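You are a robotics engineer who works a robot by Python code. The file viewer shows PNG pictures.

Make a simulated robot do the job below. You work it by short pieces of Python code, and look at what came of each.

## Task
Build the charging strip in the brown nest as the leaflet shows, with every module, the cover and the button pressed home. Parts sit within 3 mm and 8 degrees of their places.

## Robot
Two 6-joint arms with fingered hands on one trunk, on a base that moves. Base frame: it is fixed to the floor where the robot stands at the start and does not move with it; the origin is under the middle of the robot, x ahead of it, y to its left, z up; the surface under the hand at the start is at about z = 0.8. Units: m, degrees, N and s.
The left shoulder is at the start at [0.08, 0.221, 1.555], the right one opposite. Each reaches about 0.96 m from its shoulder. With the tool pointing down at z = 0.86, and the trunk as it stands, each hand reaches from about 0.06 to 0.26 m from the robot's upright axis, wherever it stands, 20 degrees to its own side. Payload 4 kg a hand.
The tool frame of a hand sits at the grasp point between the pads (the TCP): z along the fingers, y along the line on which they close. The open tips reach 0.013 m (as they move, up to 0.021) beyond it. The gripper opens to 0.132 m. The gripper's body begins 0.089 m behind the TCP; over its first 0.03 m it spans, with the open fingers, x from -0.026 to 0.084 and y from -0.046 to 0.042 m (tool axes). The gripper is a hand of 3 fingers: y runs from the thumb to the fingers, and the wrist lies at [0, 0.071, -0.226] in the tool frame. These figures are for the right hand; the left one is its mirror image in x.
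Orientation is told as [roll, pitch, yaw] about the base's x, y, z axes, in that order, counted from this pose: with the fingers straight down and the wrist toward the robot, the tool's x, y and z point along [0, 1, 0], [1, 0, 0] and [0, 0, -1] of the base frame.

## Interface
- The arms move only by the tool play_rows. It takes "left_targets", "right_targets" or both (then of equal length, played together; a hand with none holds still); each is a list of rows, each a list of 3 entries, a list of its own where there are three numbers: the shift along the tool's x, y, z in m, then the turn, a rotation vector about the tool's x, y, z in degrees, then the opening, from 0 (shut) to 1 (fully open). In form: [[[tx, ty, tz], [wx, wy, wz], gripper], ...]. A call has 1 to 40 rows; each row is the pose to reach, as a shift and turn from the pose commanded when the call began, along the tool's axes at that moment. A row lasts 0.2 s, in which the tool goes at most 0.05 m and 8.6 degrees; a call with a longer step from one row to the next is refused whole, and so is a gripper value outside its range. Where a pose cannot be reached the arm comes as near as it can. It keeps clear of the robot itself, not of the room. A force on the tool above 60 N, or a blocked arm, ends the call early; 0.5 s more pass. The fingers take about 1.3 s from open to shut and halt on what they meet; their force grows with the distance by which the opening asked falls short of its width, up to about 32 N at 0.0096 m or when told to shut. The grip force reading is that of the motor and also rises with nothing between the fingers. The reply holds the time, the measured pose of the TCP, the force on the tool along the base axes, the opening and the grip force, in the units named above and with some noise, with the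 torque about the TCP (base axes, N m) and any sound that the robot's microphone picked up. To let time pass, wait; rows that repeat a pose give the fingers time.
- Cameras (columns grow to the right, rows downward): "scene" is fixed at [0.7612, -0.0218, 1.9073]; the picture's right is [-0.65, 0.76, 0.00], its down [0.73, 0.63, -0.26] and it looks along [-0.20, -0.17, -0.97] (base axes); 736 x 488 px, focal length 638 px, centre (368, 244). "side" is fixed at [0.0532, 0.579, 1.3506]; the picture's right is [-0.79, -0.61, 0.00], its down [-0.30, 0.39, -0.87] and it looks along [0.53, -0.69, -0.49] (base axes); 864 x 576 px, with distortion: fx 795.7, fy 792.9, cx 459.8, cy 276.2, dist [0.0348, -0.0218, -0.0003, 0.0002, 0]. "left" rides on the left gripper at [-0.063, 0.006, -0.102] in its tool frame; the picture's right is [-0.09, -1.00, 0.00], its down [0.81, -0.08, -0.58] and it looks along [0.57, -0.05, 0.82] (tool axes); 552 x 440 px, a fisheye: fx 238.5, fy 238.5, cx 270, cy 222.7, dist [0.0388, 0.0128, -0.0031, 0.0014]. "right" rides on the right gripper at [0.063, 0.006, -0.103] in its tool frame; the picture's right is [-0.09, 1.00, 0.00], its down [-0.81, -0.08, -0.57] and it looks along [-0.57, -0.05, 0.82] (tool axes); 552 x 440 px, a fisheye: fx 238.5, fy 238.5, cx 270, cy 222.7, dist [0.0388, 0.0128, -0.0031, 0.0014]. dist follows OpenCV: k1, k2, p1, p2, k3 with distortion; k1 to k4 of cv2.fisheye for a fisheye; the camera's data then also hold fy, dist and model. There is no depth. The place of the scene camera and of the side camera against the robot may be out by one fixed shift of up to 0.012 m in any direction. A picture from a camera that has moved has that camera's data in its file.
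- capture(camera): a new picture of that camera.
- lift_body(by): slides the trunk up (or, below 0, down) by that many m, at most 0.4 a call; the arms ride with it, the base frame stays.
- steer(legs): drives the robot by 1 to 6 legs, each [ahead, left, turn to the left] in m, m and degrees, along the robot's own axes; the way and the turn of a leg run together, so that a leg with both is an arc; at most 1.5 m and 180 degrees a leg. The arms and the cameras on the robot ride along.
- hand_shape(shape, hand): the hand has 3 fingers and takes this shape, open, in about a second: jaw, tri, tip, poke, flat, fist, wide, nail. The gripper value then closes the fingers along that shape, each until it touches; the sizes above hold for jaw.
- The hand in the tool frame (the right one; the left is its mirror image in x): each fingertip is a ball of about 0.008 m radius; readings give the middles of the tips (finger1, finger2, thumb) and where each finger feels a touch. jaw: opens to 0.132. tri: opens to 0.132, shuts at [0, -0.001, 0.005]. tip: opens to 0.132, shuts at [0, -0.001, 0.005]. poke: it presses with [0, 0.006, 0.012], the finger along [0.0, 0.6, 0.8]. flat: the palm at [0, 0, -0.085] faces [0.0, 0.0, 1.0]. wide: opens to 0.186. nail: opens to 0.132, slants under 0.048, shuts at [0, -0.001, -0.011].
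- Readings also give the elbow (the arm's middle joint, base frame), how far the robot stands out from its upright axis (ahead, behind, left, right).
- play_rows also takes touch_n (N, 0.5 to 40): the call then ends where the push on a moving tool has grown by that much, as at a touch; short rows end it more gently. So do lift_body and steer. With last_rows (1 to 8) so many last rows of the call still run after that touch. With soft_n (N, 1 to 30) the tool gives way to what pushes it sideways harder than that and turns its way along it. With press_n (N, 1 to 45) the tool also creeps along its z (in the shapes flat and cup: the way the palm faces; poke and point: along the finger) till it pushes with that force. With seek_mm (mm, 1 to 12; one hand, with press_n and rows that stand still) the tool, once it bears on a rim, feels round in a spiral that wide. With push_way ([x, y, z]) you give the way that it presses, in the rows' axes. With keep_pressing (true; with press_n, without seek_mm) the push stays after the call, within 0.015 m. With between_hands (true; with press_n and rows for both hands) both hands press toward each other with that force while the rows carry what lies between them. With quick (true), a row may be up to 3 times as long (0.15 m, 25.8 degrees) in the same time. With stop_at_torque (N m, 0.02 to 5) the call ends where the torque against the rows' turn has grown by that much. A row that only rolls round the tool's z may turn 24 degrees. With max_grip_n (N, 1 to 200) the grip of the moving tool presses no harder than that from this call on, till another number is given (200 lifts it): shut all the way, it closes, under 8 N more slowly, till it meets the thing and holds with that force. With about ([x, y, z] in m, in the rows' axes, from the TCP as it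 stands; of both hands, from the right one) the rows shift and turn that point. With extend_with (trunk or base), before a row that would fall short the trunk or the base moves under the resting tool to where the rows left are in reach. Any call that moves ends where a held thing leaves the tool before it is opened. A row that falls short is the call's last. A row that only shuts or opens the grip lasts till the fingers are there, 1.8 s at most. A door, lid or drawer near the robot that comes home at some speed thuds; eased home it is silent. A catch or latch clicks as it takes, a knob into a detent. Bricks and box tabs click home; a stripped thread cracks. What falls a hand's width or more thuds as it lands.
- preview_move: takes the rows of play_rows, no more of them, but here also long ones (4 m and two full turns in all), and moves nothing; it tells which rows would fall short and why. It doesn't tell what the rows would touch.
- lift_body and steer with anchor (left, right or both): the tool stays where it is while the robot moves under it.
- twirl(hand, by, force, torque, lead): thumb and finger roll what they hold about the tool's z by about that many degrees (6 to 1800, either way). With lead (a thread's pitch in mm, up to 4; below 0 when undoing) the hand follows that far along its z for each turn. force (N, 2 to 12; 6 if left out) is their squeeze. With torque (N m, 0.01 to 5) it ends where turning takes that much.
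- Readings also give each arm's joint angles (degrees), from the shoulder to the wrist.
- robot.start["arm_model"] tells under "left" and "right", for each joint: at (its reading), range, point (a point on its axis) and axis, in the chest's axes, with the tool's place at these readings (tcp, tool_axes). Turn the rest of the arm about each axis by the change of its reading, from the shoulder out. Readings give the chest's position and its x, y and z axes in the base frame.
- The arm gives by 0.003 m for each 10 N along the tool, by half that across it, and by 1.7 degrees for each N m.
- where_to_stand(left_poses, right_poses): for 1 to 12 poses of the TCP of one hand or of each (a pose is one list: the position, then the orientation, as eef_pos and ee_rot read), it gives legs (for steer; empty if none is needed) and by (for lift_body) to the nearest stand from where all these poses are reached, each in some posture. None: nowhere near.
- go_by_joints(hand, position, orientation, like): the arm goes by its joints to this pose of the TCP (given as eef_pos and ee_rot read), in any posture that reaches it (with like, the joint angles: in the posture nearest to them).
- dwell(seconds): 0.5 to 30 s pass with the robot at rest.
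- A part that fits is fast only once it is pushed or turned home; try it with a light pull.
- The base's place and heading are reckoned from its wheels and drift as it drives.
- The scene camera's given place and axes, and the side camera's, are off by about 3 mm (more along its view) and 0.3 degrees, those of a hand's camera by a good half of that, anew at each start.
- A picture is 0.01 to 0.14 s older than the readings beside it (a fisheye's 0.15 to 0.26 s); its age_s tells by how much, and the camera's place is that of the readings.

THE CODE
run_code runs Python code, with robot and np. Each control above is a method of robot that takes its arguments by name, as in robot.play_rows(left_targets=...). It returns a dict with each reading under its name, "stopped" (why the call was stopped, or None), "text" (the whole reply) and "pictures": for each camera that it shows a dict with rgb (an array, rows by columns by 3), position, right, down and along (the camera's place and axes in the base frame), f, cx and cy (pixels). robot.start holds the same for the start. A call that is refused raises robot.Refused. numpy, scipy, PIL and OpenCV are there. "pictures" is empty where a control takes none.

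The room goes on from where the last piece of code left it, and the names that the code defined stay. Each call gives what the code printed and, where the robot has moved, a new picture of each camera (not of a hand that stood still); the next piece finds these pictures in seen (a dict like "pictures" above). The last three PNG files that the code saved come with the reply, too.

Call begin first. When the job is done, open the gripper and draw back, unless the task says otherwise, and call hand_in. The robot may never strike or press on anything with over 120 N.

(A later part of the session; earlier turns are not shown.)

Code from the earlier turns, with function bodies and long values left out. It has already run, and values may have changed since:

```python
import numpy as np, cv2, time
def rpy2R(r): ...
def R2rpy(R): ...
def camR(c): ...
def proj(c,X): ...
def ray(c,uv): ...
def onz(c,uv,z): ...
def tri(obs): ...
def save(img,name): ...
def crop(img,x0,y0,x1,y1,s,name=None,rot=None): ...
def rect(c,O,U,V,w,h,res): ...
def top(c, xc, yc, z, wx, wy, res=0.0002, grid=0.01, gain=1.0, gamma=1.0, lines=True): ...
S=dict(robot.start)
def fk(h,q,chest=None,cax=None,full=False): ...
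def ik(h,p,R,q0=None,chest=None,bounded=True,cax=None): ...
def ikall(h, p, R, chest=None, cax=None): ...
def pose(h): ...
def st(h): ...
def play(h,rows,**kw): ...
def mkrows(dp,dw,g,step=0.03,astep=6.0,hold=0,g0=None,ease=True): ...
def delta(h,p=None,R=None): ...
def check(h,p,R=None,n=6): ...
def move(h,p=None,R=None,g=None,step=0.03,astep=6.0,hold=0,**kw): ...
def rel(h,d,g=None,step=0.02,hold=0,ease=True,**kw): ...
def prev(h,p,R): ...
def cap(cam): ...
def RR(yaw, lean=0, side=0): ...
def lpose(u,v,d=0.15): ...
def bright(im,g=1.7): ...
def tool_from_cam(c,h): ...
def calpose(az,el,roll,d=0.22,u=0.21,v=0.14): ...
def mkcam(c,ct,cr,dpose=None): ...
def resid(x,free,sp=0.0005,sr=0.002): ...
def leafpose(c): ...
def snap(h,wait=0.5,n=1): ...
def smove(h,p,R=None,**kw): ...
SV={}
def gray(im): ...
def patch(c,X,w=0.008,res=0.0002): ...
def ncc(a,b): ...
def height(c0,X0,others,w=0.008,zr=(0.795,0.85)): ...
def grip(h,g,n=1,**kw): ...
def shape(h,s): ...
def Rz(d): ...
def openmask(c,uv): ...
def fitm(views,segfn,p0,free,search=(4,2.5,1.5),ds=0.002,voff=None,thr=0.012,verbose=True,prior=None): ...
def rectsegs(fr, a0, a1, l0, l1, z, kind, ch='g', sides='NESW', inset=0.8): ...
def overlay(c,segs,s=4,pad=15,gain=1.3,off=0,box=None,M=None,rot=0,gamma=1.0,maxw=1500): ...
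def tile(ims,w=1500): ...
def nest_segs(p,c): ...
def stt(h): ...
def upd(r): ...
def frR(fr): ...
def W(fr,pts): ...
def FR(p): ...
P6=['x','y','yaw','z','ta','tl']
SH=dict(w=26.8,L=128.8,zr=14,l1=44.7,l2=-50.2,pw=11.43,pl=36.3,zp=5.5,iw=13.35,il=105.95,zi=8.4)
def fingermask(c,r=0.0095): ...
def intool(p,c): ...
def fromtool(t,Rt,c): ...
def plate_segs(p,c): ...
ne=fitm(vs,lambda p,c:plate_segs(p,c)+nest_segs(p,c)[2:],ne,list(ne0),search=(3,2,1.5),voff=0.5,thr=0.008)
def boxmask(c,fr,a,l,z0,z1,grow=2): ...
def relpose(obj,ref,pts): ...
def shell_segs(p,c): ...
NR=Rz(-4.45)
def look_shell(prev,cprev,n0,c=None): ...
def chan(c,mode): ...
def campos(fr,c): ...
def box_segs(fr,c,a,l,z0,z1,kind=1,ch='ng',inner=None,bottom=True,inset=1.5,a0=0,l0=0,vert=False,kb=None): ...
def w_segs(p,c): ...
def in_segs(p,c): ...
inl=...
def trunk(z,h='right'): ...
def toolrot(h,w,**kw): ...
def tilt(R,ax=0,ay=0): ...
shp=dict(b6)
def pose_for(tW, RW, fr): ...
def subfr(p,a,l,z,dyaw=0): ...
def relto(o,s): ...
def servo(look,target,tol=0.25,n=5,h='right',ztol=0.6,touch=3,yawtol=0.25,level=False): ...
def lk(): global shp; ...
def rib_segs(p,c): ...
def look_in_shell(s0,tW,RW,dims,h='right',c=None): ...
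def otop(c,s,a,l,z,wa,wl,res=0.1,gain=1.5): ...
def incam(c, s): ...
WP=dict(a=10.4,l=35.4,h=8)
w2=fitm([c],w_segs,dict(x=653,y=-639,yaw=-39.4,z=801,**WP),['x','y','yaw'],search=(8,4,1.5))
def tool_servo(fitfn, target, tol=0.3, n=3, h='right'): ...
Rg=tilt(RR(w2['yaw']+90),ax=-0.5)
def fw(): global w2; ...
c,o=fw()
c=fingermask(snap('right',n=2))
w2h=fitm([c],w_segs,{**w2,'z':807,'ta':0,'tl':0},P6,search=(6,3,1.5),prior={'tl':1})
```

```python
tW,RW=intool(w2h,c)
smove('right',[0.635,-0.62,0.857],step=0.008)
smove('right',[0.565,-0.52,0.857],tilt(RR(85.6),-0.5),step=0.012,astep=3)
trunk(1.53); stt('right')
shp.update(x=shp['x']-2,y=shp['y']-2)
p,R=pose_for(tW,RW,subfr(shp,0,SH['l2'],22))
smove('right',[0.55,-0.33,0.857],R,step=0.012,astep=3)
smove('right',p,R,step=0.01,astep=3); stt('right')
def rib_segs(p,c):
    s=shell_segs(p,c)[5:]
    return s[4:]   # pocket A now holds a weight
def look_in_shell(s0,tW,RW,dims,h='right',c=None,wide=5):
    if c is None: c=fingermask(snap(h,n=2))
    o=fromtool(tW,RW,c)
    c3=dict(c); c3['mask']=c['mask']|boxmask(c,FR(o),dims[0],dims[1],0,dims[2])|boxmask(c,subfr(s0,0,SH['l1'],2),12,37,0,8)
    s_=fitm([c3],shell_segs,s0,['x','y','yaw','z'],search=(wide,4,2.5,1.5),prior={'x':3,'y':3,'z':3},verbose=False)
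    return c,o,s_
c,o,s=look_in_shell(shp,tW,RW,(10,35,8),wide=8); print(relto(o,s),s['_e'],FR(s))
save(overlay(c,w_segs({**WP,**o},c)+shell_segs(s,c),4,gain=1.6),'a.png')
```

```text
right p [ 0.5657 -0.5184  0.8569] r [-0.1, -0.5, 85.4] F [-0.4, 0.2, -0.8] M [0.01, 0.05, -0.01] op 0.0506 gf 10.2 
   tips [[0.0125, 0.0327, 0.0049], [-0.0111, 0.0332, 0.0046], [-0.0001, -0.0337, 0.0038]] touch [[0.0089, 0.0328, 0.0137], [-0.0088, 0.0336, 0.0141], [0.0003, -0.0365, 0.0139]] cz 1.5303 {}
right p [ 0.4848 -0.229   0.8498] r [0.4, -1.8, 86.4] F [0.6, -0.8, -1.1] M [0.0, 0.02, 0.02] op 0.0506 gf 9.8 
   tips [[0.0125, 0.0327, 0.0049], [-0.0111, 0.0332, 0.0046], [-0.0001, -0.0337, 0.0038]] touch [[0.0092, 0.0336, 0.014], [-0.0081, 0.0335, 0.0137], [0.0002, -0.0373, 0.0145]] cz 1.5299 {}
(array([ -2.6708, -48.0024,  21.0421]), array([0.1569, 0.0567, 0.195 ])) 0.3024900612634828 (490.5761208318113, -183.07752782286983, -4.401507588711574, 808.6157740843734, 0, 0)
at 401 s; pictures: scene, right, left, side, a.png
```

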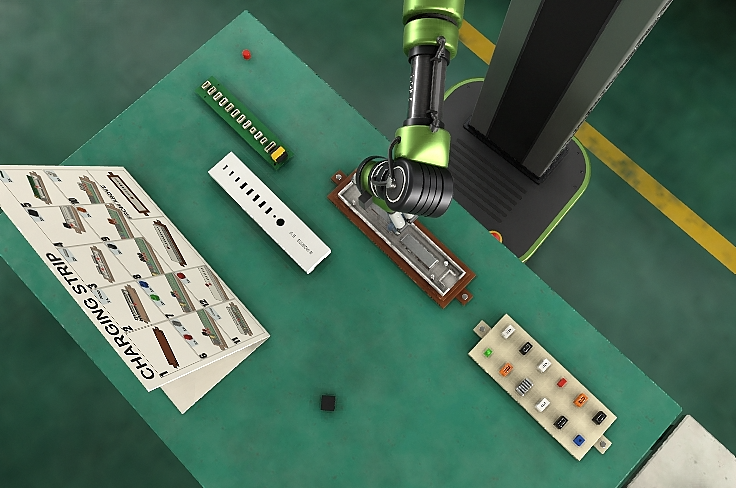

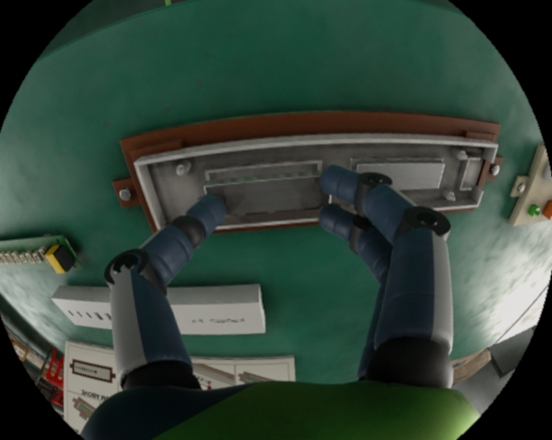

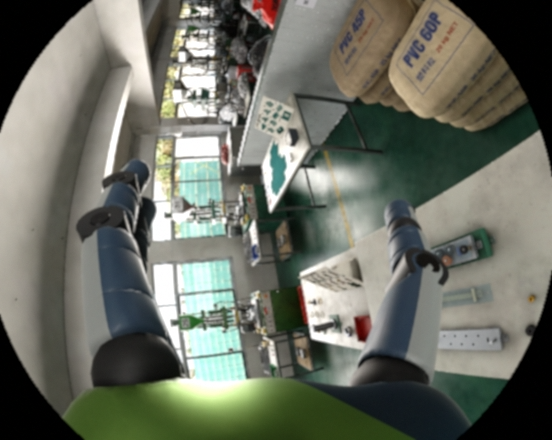

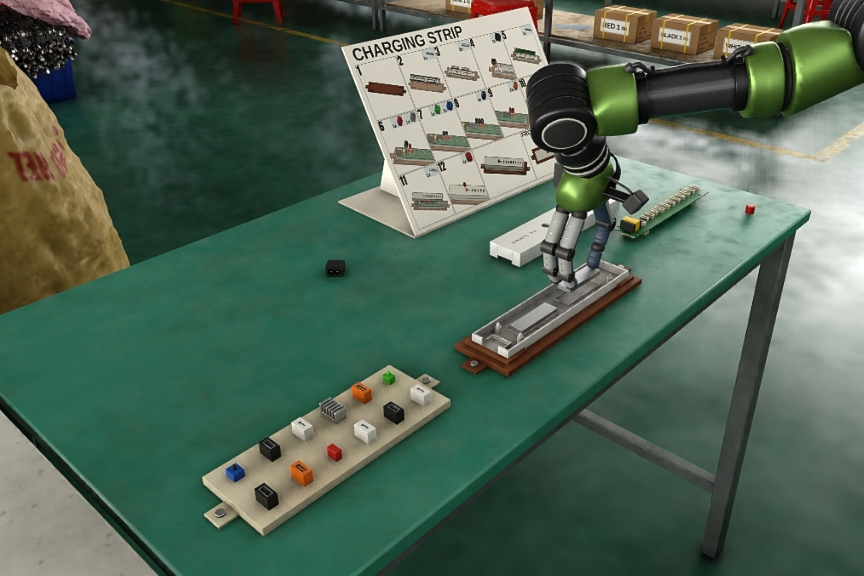

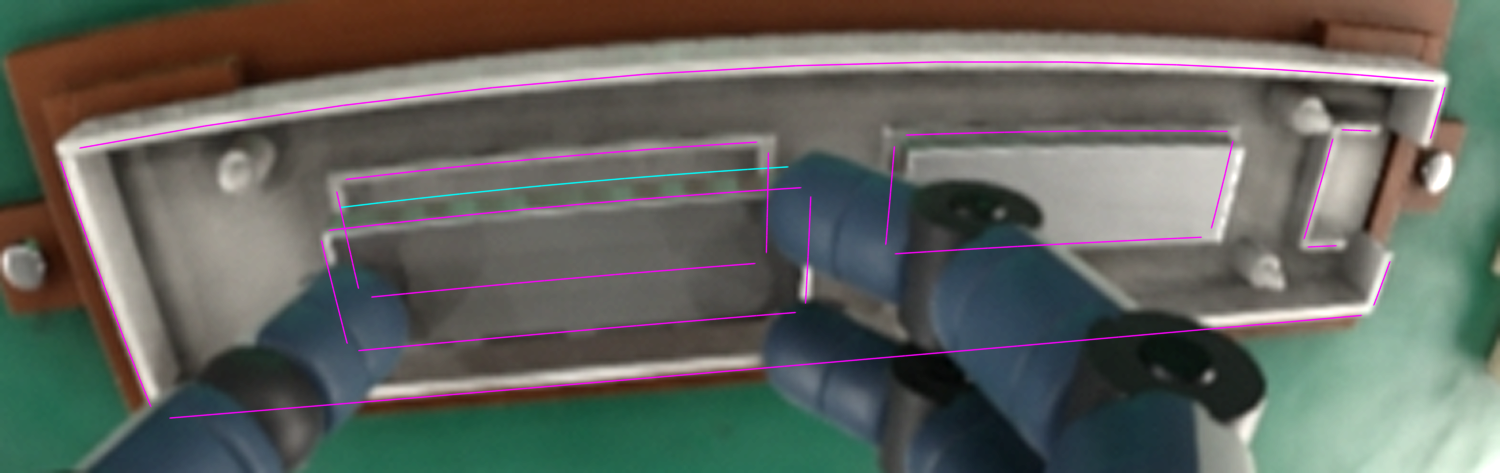

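```python
shp=s
def lk():
    global shp
    c,o,s=look_in_shell(shp,tW,RW,(10,35,8)); shp=s; return c,o,s
c,o,s=servo(lk,(-0.3,SH['l2'],7.0),n=4,tol=0.3,yawtol=0.35)
rel('right',NR@[0,0,-0.007],step=0.0007,ease=False,touch_n=2.0); upd(robot.dwell(seconds=0.5)); stt('right')
c,o,s=lk(); print(relto(o,s))
```

```text
rel [ -2.65 -48.08  21.03] rot [0.16 0.06 0.2 ] n 264 0.29 tp [ 0.4846 -0.229   0.8498]
  rel [ -0.8  -49.92   7.04] rot [0.14 0.16 0.13] n 237 0.31 tp [ 0.4859 -0.2302  0.8369]
  rel [  0.26 -49.59   7.26] rot [0.13 0.03 0.16] n 262 0.36 tp [ 0.4866 -0.2311  0.8363]
  rel [ -0.53 -50.26   7.3 ] rot [ 0.1  -0.06  0.12] n 243 0.28 tp [ 0.4865 -0.2319  0.8371]
STOPPED: stopped in row 10 (right hand): the force on the tool changed by as much as was asked; the commanded pose now lies on the row's line, as far along as the tool got
right p [ 0.4873 -0.2305  0.8313] r [0.5, -1.8, 86.4] F [-0.46, -0.52, -0.72] M [-0.04, -0.02, -0.01] op 0.0506 gf 10.6 
   tips [[0.0125, 0.0327, 0.0049], [-0.0111, 0.0332, 0.0046], [-0.0001, -0.0337, 0.0038]] touch [[0.0089, 0.033, 0.0132], [-0.0082, 0.0329, 0.0141], [-0.0005, -0.0377, 0.0138]] cz 1.5299 {}
(array([ -0.4323, -49.9508,   3.1655]), array([ 0.0255, -0.0136,  0.0567]))
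at 410 s; pictures: scene, right, side
```

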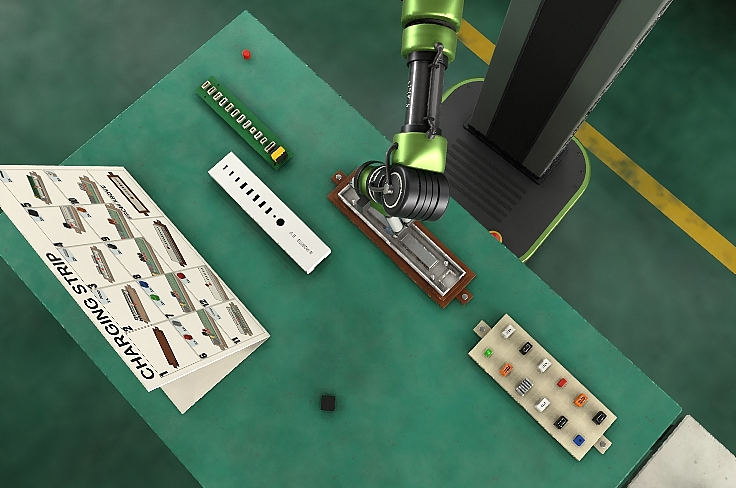

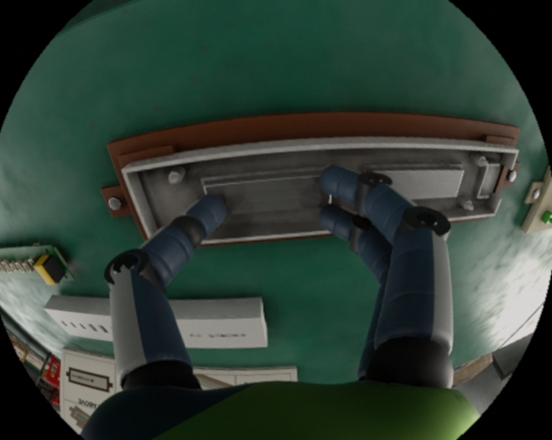

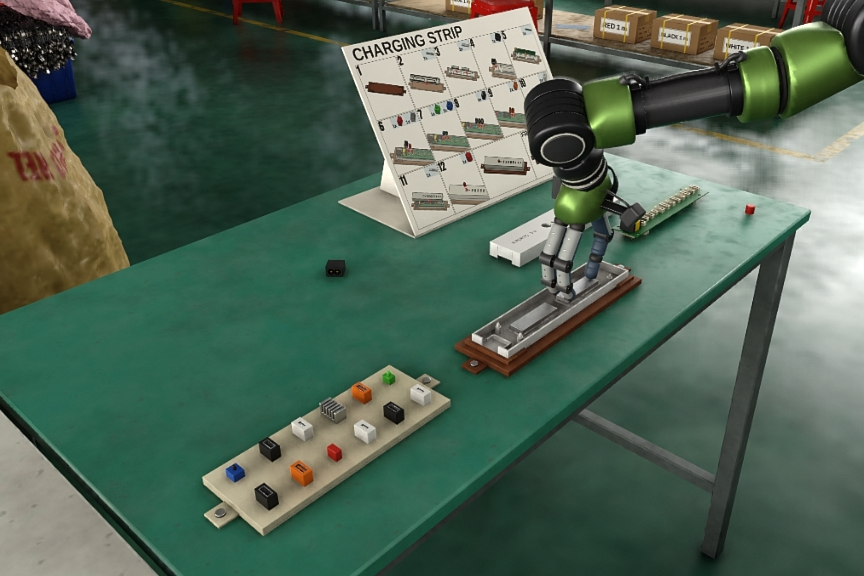

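```python
rel('right',[0,0,-0.0013],hold=1); upd(robot.dwell(seconds=0.5)); stt('right')
c,o,s=lk(); print(relto(o,s))
grip('right',0.45,1); upd(robot.dwell(seconds=0.5))
rel('right',[0,0,0.025],step=0.005)
grip('right',1.0)
PV=[]
for d in [[0.05,0,0],[0.0,0.08,0]]:
    rel('right',NR@d)
    c=fingermask(snap('right',n=3)); s=fitm([c],shell_segs,shp,['x','y','yaw','z'],search=(5,2.5,1.5)); PV.append((c,s))
PO=[incam(c,s) for c,s in PV]
for l in (45,-50): wf=fitm(PO,lambda p,c:rectsegs(FR(p),-9.6,9.6,-34.6,34.6,0,2,sides='NS',inset=1)+rectsegs(FR(p),-10,10,-35,35,0,0,sides='EW',inset=2),dict(x=0,y=l,yaw=0,z=10,ta=0,tl=0),['x','y','z','yaw','ta'],search=(2,1.5))
save(otop(*PV[0],0,0,9,70,280,0.2),'a.png')
```

```text
right p [ 0.4871 -0.2307  0.8312] r [0.4, -1.7, 86.3] F [0.45, 0.2, 1.61] M [-0.12, 0.0, -0.04] op 0.0506 gf 10.2 
   tips [[0.0125, 0.0327, 0.0049], [-0.0111, 0.0332, 0.0046], [-0.0001, -0.0337, 0.0038]] touch [[0.0091, 0.0325, 0.0136], [-0.008, 0.0327, 0.0139], [0.0002, -0.0382, 0.014]] cz 1.5302 {}
(array([ -0.4826, -50.0502,   3.0035]), array([-0.088 ,  0.0691,  0.063 ]))
{'x': 490.69, 'y': -183.06, 'yaw': -4.48, 'z': 808.98} n [364] med 0.12 
{'x': 489.49, 'y': -182.29, 'yaw': -4.39, 'z': 807.94} n [378] med 0.13 
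{'x': -0.1, 'y': 44.42, 'z': 10.77, 'yaw': -0.31, 'ta': 0.37} n [80, 79] med 0.16 
{'x': -0.06, 'y': -49.75, 'z': 10.63, 'yaw': 0.72, 'ta': -0.44} n [82, 82] med 0.09
at 421 s; pictures: scene, right, side, a.png
```

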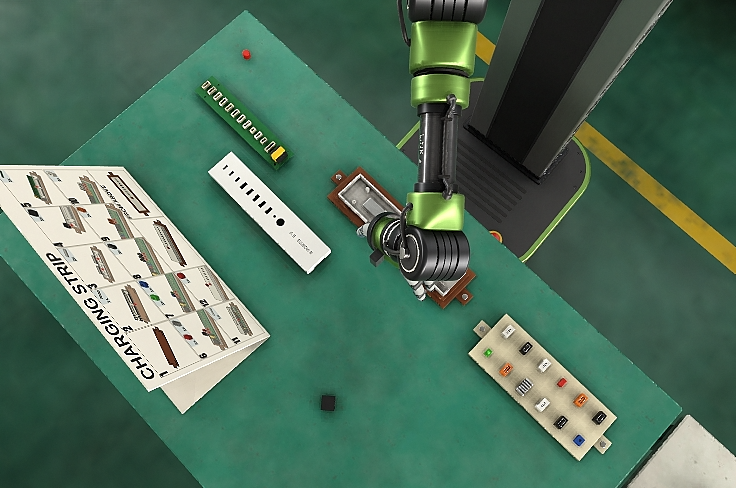

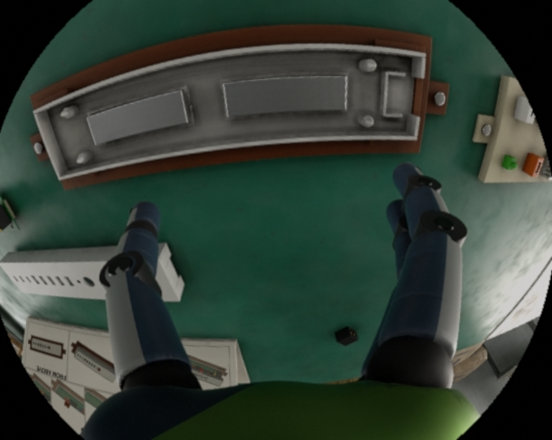

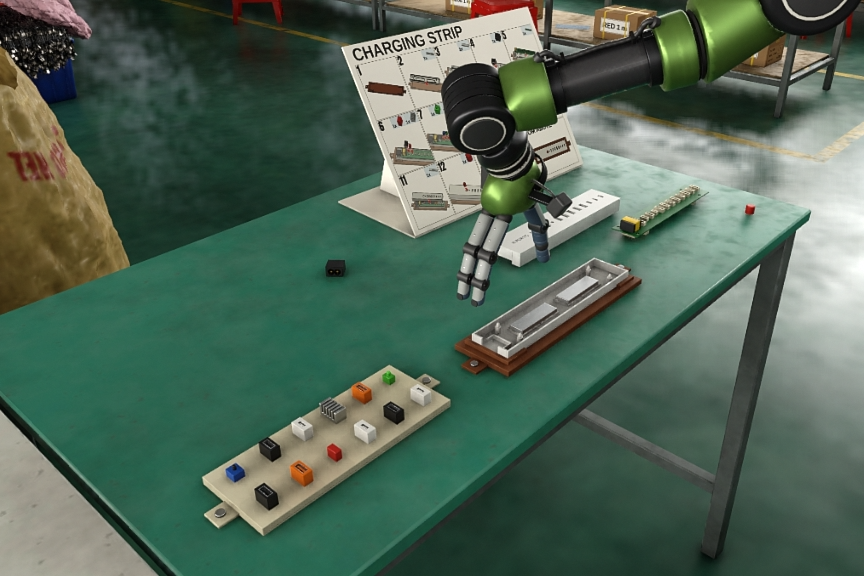

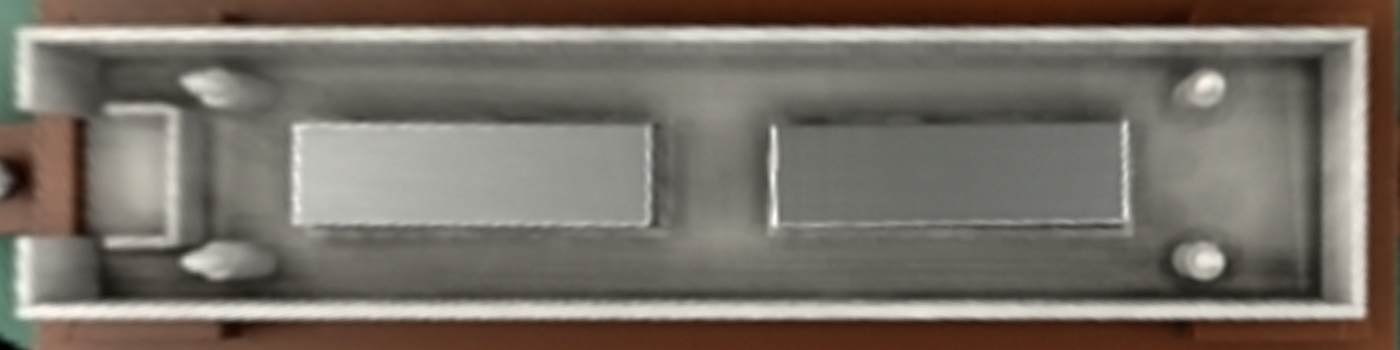

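```python
smove('right',[0.55,-0.25,0.89],RR(110,5))
r=upd(robot.steer(legs=[[0.01,0.28,0]])); print(r['stopped'],S['robot x, y, heading'],S['chest position']); st('right')
smove('right',[0.68,-0.04,0.885],RR(126,0),g=0.4)
trunk(1.39)
smove('right',[0.791,-0.086,0.85],RR(126.1),touch_n=4); st('right')
c=fingermask(snap('right',n=3))
i1=fitm([c],in_segs,{k:inl[k] for k in ['x','y','yaw','z','a','l','h']},['x','y','yaw'],search=(9,4,1.5),ds=0.001,thr=0.006)
save(overlay(c,in_segs(i1,c),6,gain=2.5,pad=30),'a.png')
```

```text
None [0.0604, 0.0817, -0.3] [0.0647, 0.0888, 1.5297]
right p [0.5589 0.0354 0.8916] r [-4.8, 1.8, 109.6] F [0.2, 0.1, 0.1] M [-0.02, 0.0, 0.01] op 0.1316 gf 0.1 q [-32.7, 9.9, 0.0, 77.8, -41.6, -92.8, -75.8] stop None cz 1.5297
right p [ 0.7911 -0.0848  0.8519] r [-0.1, 0.0, 125.9] F [0.1, 0.0, -0.4] M [-0.01, 0.02, -0.02] op 0.0514 gf 0.1 q [-10.5, 41.6, 0.0, 44.8, -37.7, -70.7, -108.0] stop None cz 1.3928
{'x': 791.86, 'y': -81.18, 'yaw': 35.8} n [78] med 0.24
at 437 s; pictures: scene, right, left, side, a.png
```

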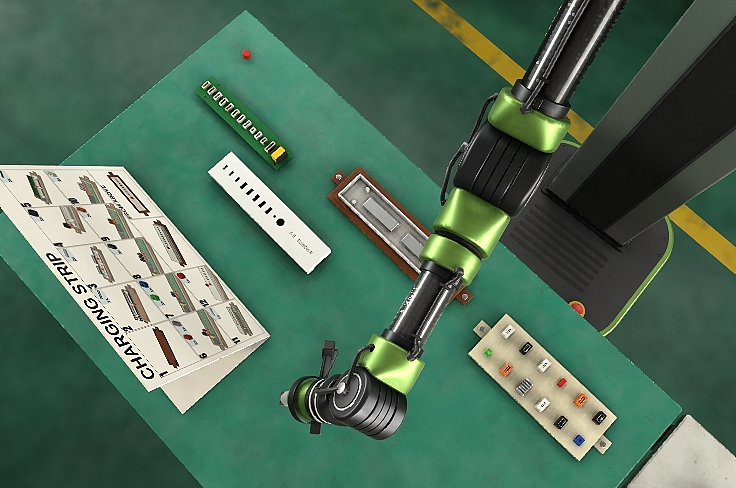

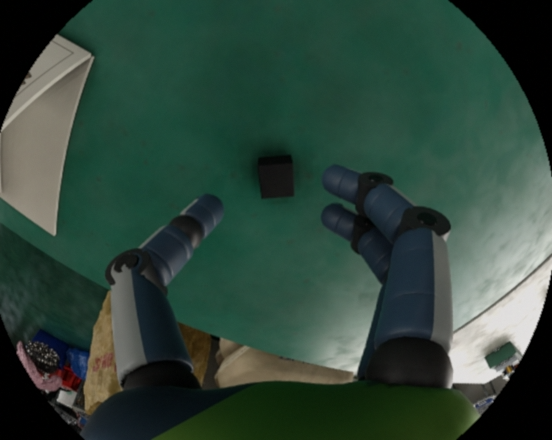

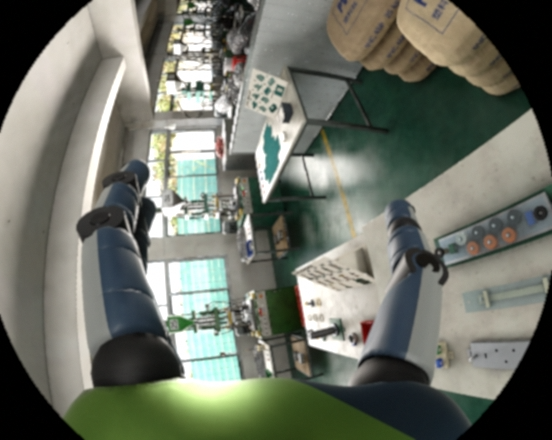

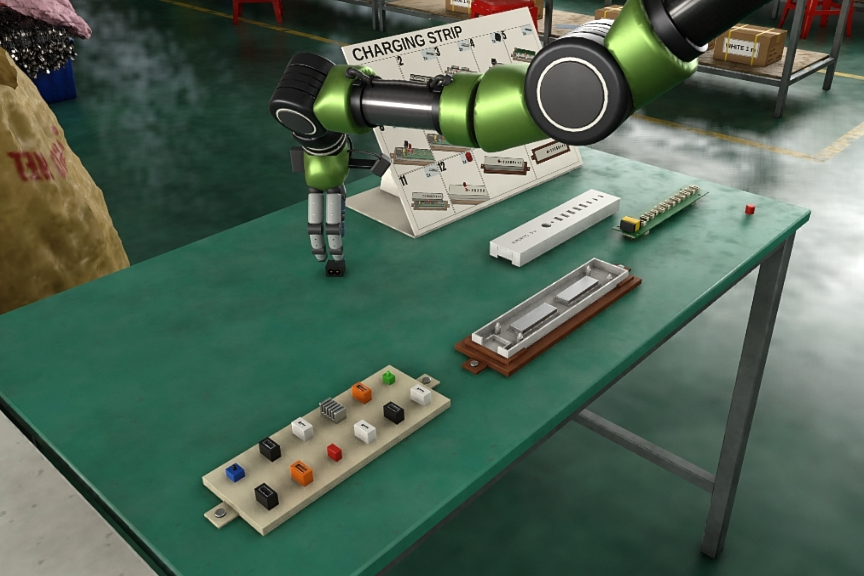

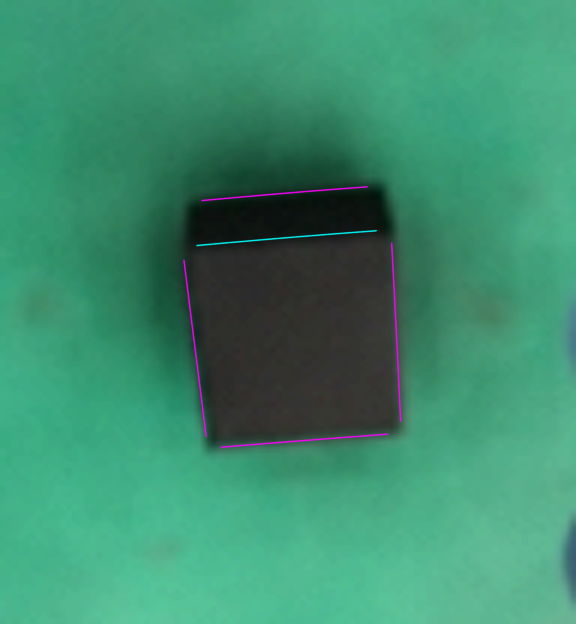

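```python
Rg=tilt(RR(i1['yaw']+90),ax=-1.5)
smove('right',np.array([i1['x'],i1['y'],836])/1000,Rg,g=0.3,step=0.008,touch_n=3)
def fi():
    global i1
    c=fingermask(snap('right',n=3)); i1=fitm([c],in_segs,i1,['x','y','yaw'],search=(4,2,1.5),ds=0.001,thr=0.006,verbose=False); return c,i1
c,o=tool_servo(fi,(0,-0.3)); ci=c
t=fitm([c],in_segs,i1,['x','y','yaw','a','l'],search=(2,1.5),ds=0.001,thr=0.006)
grip('right',0.11); upd(robot.dwell(seconds=0.5)); stt('right')
rel('right',[0,0,-0.011],step=0.0008,ease=False,touch_n=2.5); upd(robot.dwell(seconds=0.5)); stt('right')
c=snap('right',n=2); save(bright(crop(c['rgb'],190,130,370,270,6),2),'a.png')
```

```text
in tool [ 0.19 -1.15 31.59] yaw 36.02 125.88
  in tool [-0.21 -0.33 32.4 ] yaw 35.81 125.88
{'x': 791.16, 'y': -81.22, 'yaw': 35.88, 'a': 12.29, 'l': 11.17} n [80] med 0.07 
right p [ 0.7914 -0.0815  0.8333] r [0.4, -1.2, 126.0] F [0.23, -0.17, 0.37] M [-0.02, -0.02, -0.03] op 0.0142 gf 0.0 
   tips [[0.012, 0.0152, 0.0057], [-0.0126, 0.0151, 0.0056], [-0.0001, -0.0159, 0.0034]] touch None cz 1.3904 {}
STOPPED: stopped in row 11 (right hand): the force on the tool changed by as much as was asked; the commanded pose now lies on the row's line, as far along as the tool got
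right p [ 0.791 -0.081  0.828] r [0.5, -1.3, 126.0] F [0.02, 0.38, 0.9] M [0.03, 0.0, 0.01] op 0.0148 gf 0.1 
   tips [[0.012, 0.0152, 0.0057], [-0.0126, 0.0151, 0.0056], [-0.0001, -0.0159, 0.0034]] touch [[0.0107, 0.0114, 0.0105], [-0.0104, 0.011, 0.0107], None] cz 1.3904 {}
at 446 s; pictures: scene, right, side, a.png
```

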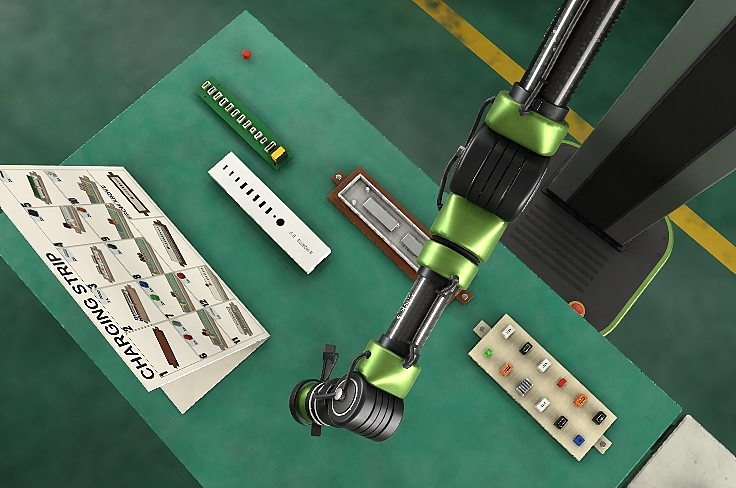

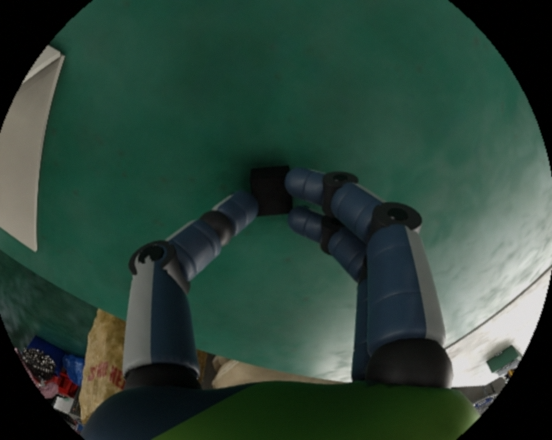

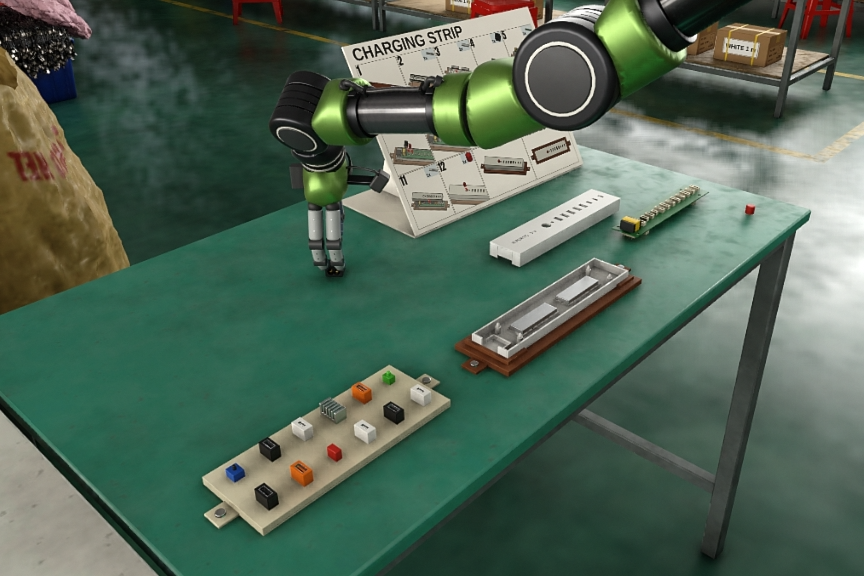

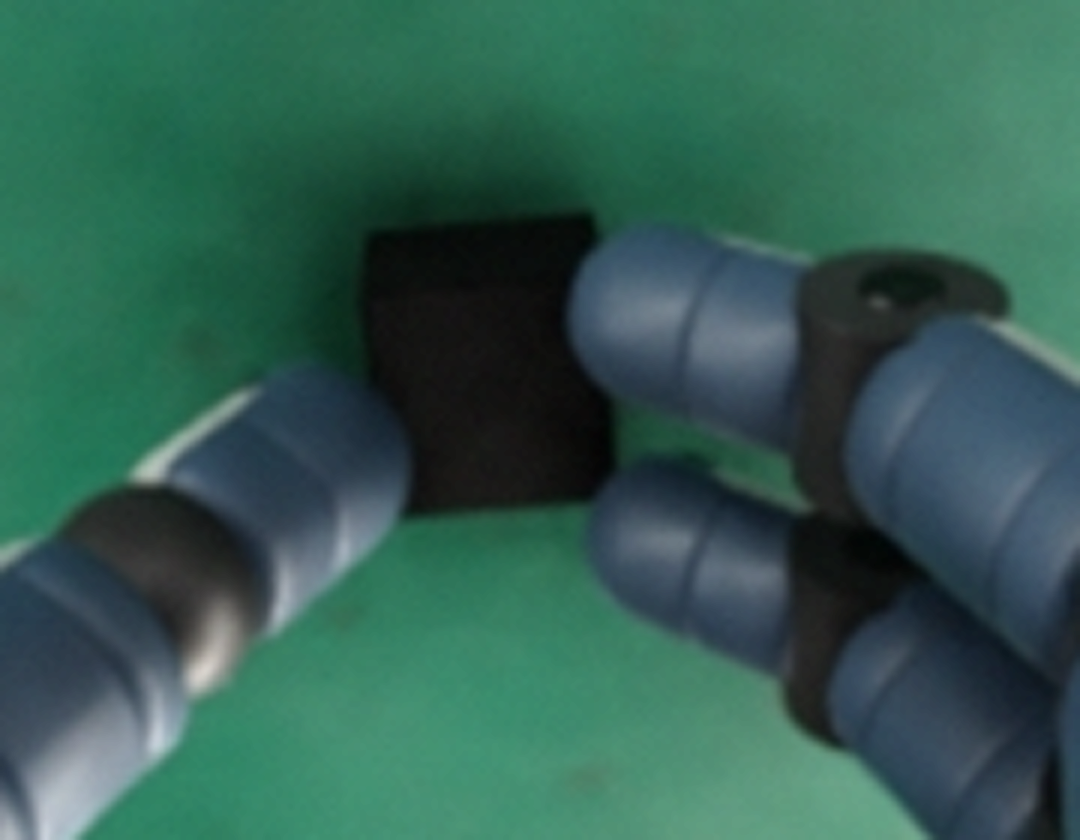

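```python
grip('right',0.0,1,max_grip_n=7); upd(robot.dwell(seconds=0.5)); stt('right')
rel('right',[0,0,0.007],step=0.002); upd(robot.dwell(seconds=1.5)); stt('right')
c=snap('right',n=2); sd_=cap('side')
save(tile([bright(crop(c['rgb'],200,140,350,260,5),2),bright(crop(sd_['rgb'],300,230,370,290,10),1.5)]),'a.png')
```

```text
right p [ 0.7923 -0.0822  0.8278] r [0.3, -1.3, 125.9] F [-0.02, -0.05, 2.79] M [-0.01, 0.03, -0.03] op 0.0078 gf 7.2 
   tips [[0.0119, 0.0122, 0.0047], [-0.0117, 0.0117, 0.0042], [0.0003, -0.0112, 0.0049]] touch [[0.0124, 0.0107, 0.0144], [-0.0091, 0.0098, 0.0146], [-0.003, -0.0105, 0.0131]] cz 1.3904 {}
right p [ 0.792  -0.082   0.8338] r [0.4, -1.3, 126.0] F [0.04, 0.0, -0.26] M [0.02, 0.01, 0.0] op 0.0072 gf 6.4 
   tips [[0.0119, 0.0122, 0.0047], [-0.0117, 0.0117, 0.0042], [0.0003, -0.0112, 0.0049]] touch [[0.0113, 0.011, 0.0144], [-0.0082, 0.0113, 0.0136], [-0.0043, -0.0108, 0.0143]] cz 1.3904 {}
at 452 s; pictures: scene, right, side, a.png
```

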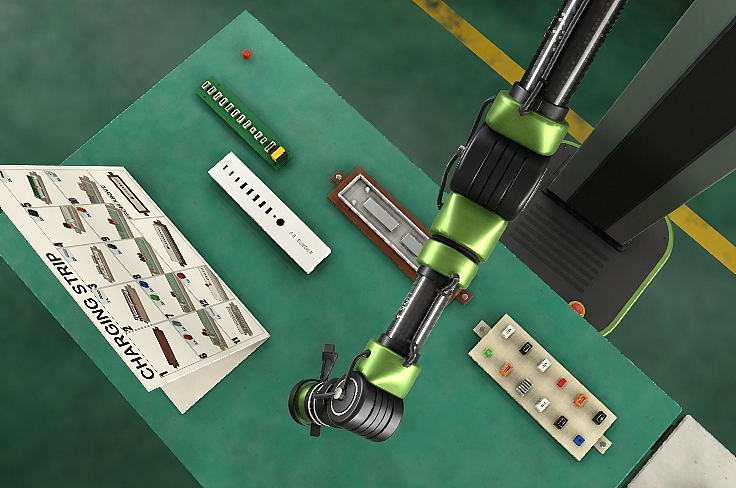

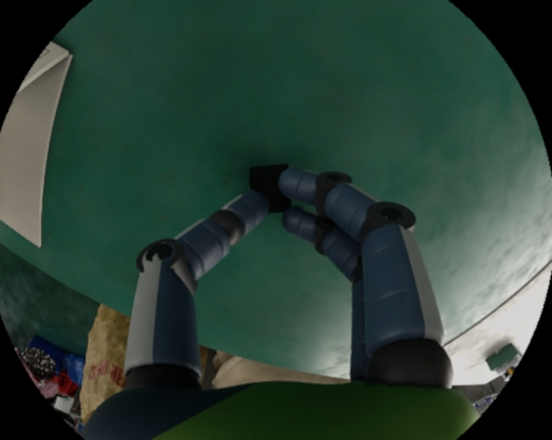

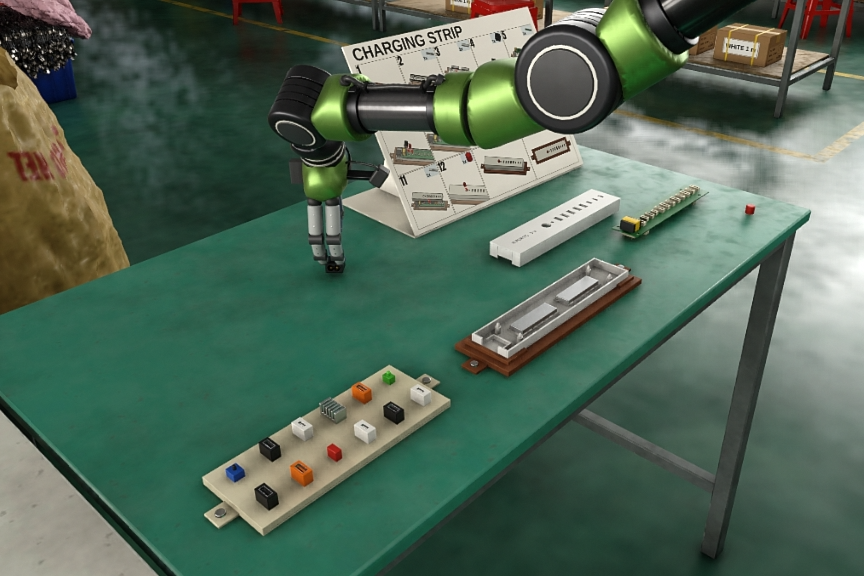

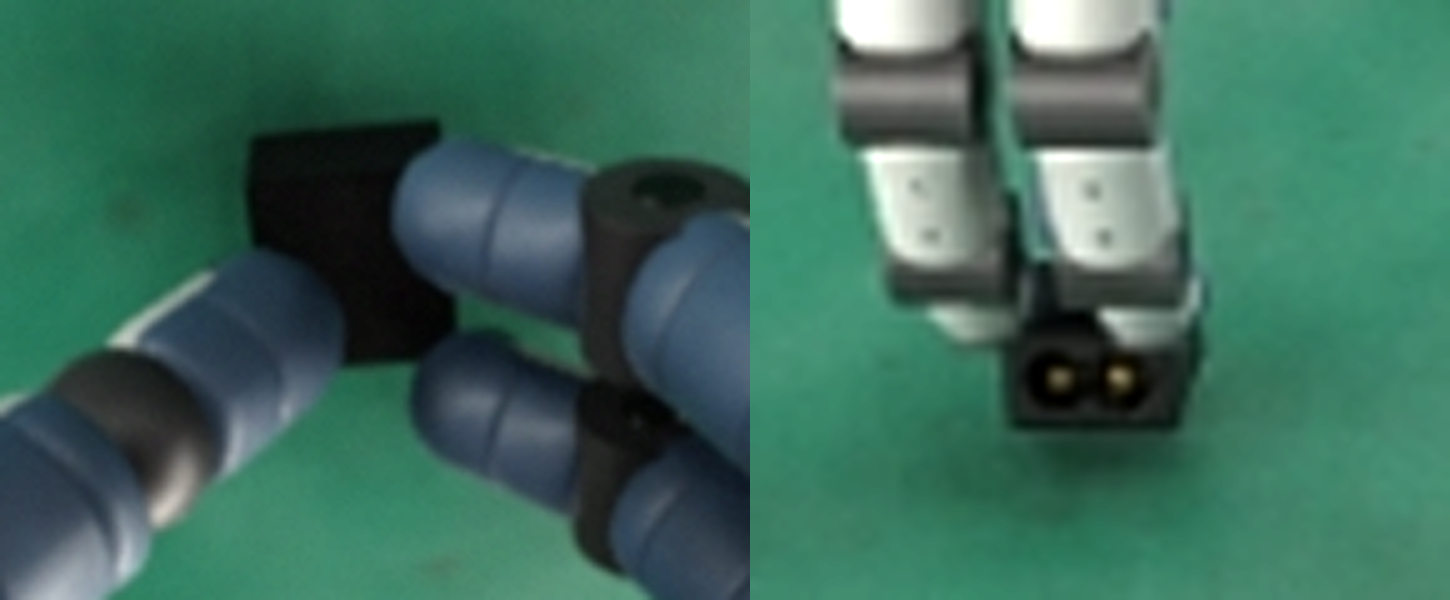

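```python
def in_segs2(p,c):
    s=box_segs(FR(p),c,p['a'],p['l'],0,p['h'],-1,(0,1,0),inner=1,inset=1.0)
    return s
t=fitm([ci],in_segs2,{**i1,'h':16},['x','y','yaw','a','l','h'],search=(3,2,1.5),ds=0.0007,thr=0.003); print(intool(t,ci)[0]*1000)
vs=[SV[k] for k in ['w1','i1','i2']]
t2=fitm(vs,in_segs2,{**inl,'h':16},['x','y','yaw','a','l','h'],voff=0.7,ds=0.0007,thr=0.003)
c=fingermask(snap('right',n=4),r=0.0075)
IP=dict(a=12.1,l=11.0,h=16)
ih=fitm([c],in_segs2,{**t,**IP,'z':c['tp'][2]*1000-12.3-16},['x','y','yaw'],search=(3,2,1.5),ds=0.0007,thr=0.003); print(intool(ih,c)[0]*1000)
save(tile([overlay(ci,in_segs2(t,ci),8,gain=3,pad=15),overlay(c,in_segs2(ih,c),8,gain=3,pad=15,M=ih['_M'][0])]),'a.png')
```

```text
{'x': 790.66, 'y': -81.54, 'yaw': 35.75, 'a': 11.69, 'l': 10.99, 'h': 16.23} n [144] med 0.08 
[ 0.3784 -0.289  32.405 ]
{'x': 791.61, 'y': -84.05, 'yaw': 35.94, 'a': 11.55, 'l': 10.71, 'h': 15.54} n [165, 157, 141] med 0.1 [[-0.0, -0.3, -0.1], [2.6, 0.1, -2.5], [-0.9, 0.1, 0.1]]
{'x': 792.17, 'y': -82.25, 'yaw': 35.57} n [58] med 0.12 
[-0.1696 -0.8462 28.2885]
at 452 s; pictures: scene, side, a.png
```

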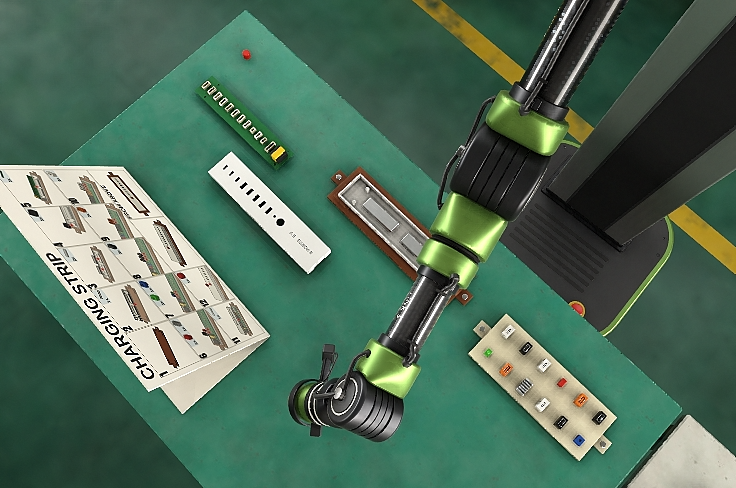

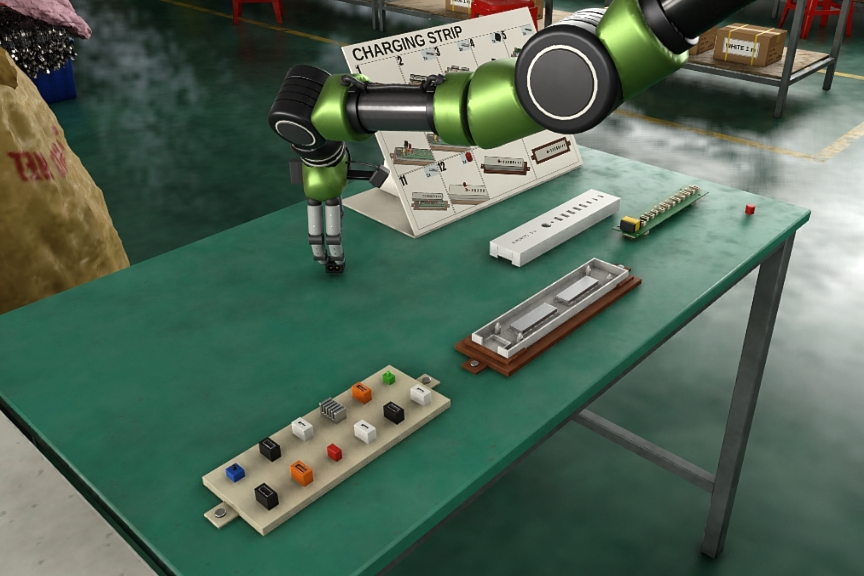

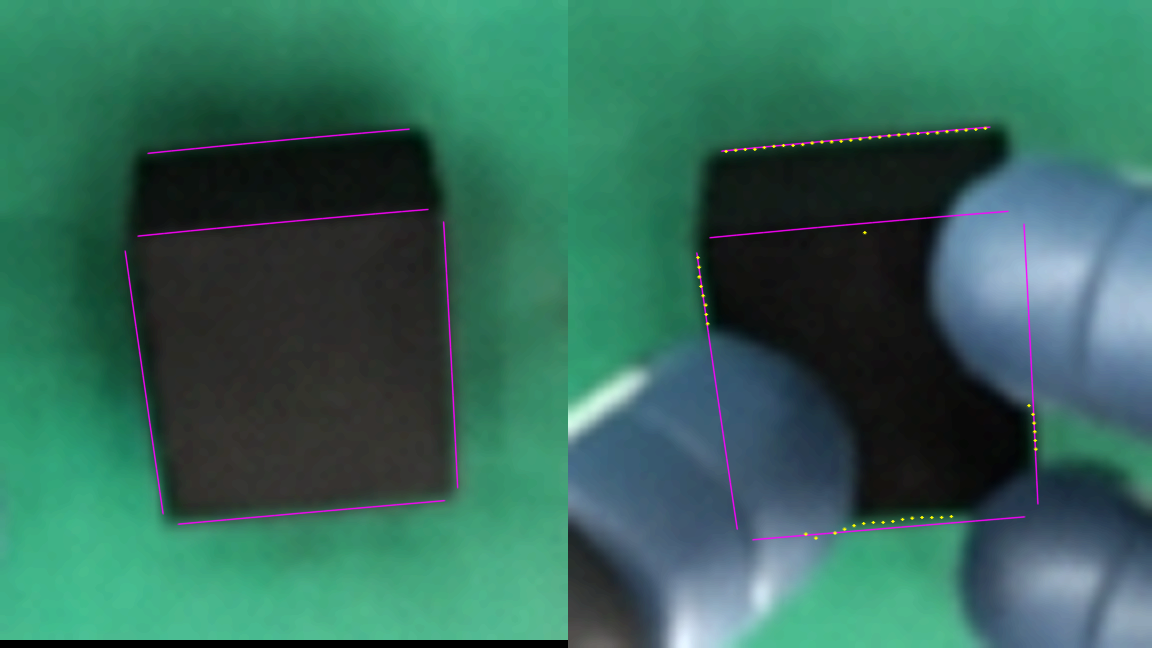

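```python
IP=dict(a=11.75,l=11.0,h=16)
ih=fitm([c],in_segs2,{**ih,**IP},['x','y','yaw'],search=(2,1.5),ds=0.0007,thr=0.003); tW,RW=intool(ih,c); print(tW*1000)
smove('right',[0.77,-0.08,0.86],step=0.008)
smove('right',[0.62,-0.06,0.862],tilt(RR(95),-1.3),step=0.015,astep=3)
trunk(1.53); stt('right')
shp.update(x=490,y=-178,z=808.3)
p,R=pose_for(tW,RW,subfr(shp,0,118.6,21)); print(p,R2rpy(R))
smove('right',p,R,step=0.012,astep=3); stt('right')
def look_in_shell(s0,tW,RW,dims,h='right',c=None,wide=5):
    if c is None: c=fingermask(snap(h,n=2))
    o=fromtool(tW,RW,c)
    c3=dict(c); c3['mask']=c['mask']|boxmask(c,FR(o),dims[0],dims[1],0,dims[2])
    segs=lambda p,c: (lambda s:s[:5]+s[13:])(shell_segs(p,c))+plate_segs({**ne,'x':p['x'],'y':p['y'],'yaw':p['yaw'],'z0':p['z']-0.5},c)[:0]
    s_=fitm([c3],segs,s0,['x','y','yaw','z'],search=(wide,4,2.5,1.5),prior={'x':3,'y':3,'z':1},verbose=False)
    return c,o,s_
c,o,s=look_in_shell(shp,tW,RW,(12,11,16),wide=8); print(relto(o,s),s['_e'],FR(s))
save(overlay(c,in_segs2({**IP,**o},c)+shell_segs(s,c),4,gain=1.6),'a.png')
```

```text
{'x': 791.96, 'y': -82.41, 'yaw': 35.57} n [56] med 0.06 
[ 0.0902 -0.8475 28.2901]
right p [ 0.6209 -0.0608  0.8618] r [0.1, -1.3, 95.0] F [-0.5, 0.1, -0.7] M [0.04, 0.0, -0.01] op 0.0072 gf 6.8 
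   tips [[0.0119, 0.0122, 0.0047], [-0.0117, 0.0117, 0.0042], [0.0003, -0.0112, 0.0049]] touch [[0.0108, 0.0109, 0.0139], [-0.009, 0.0114, 0.0141], [-0.0031, -0.0108, 0.0141]] cz 1.5273 {}
[ 0.4993 -0.0595  0.8576] [ 0.3623 -1.0969 85.9613]
right p [ 0.4998 -0.0611  0.8591] r [0.3, -1.4, 85.8] F [-0.1, 0.2, -0.4] M [0.02, -0.01, 0.01] op 0.0072 gf 6.8 
   tips [[0.0119, 0.0122, 0.0047], [-0.0117, 0.0117, 0.0042], [0.0003, -0.0112, 0.0049]] touch [[0.0096, 0.0113, 0.0142], [-0.0092, 0.0107, 0.0139], [-0.0026, -0.0109, 0.0141]] cz 1.5274 {}
(array([  0.3578, 117.9806,  21.8768]), array([ 0.2994, -0.0194,  0.099 ])) 0.15343536962912835 (489.538431209537, -178.91275160380624, -4.58703423239782, 808.8218894991712, 0, 0)
at 465 s; pictures: scene, right, left, side, a.png
```

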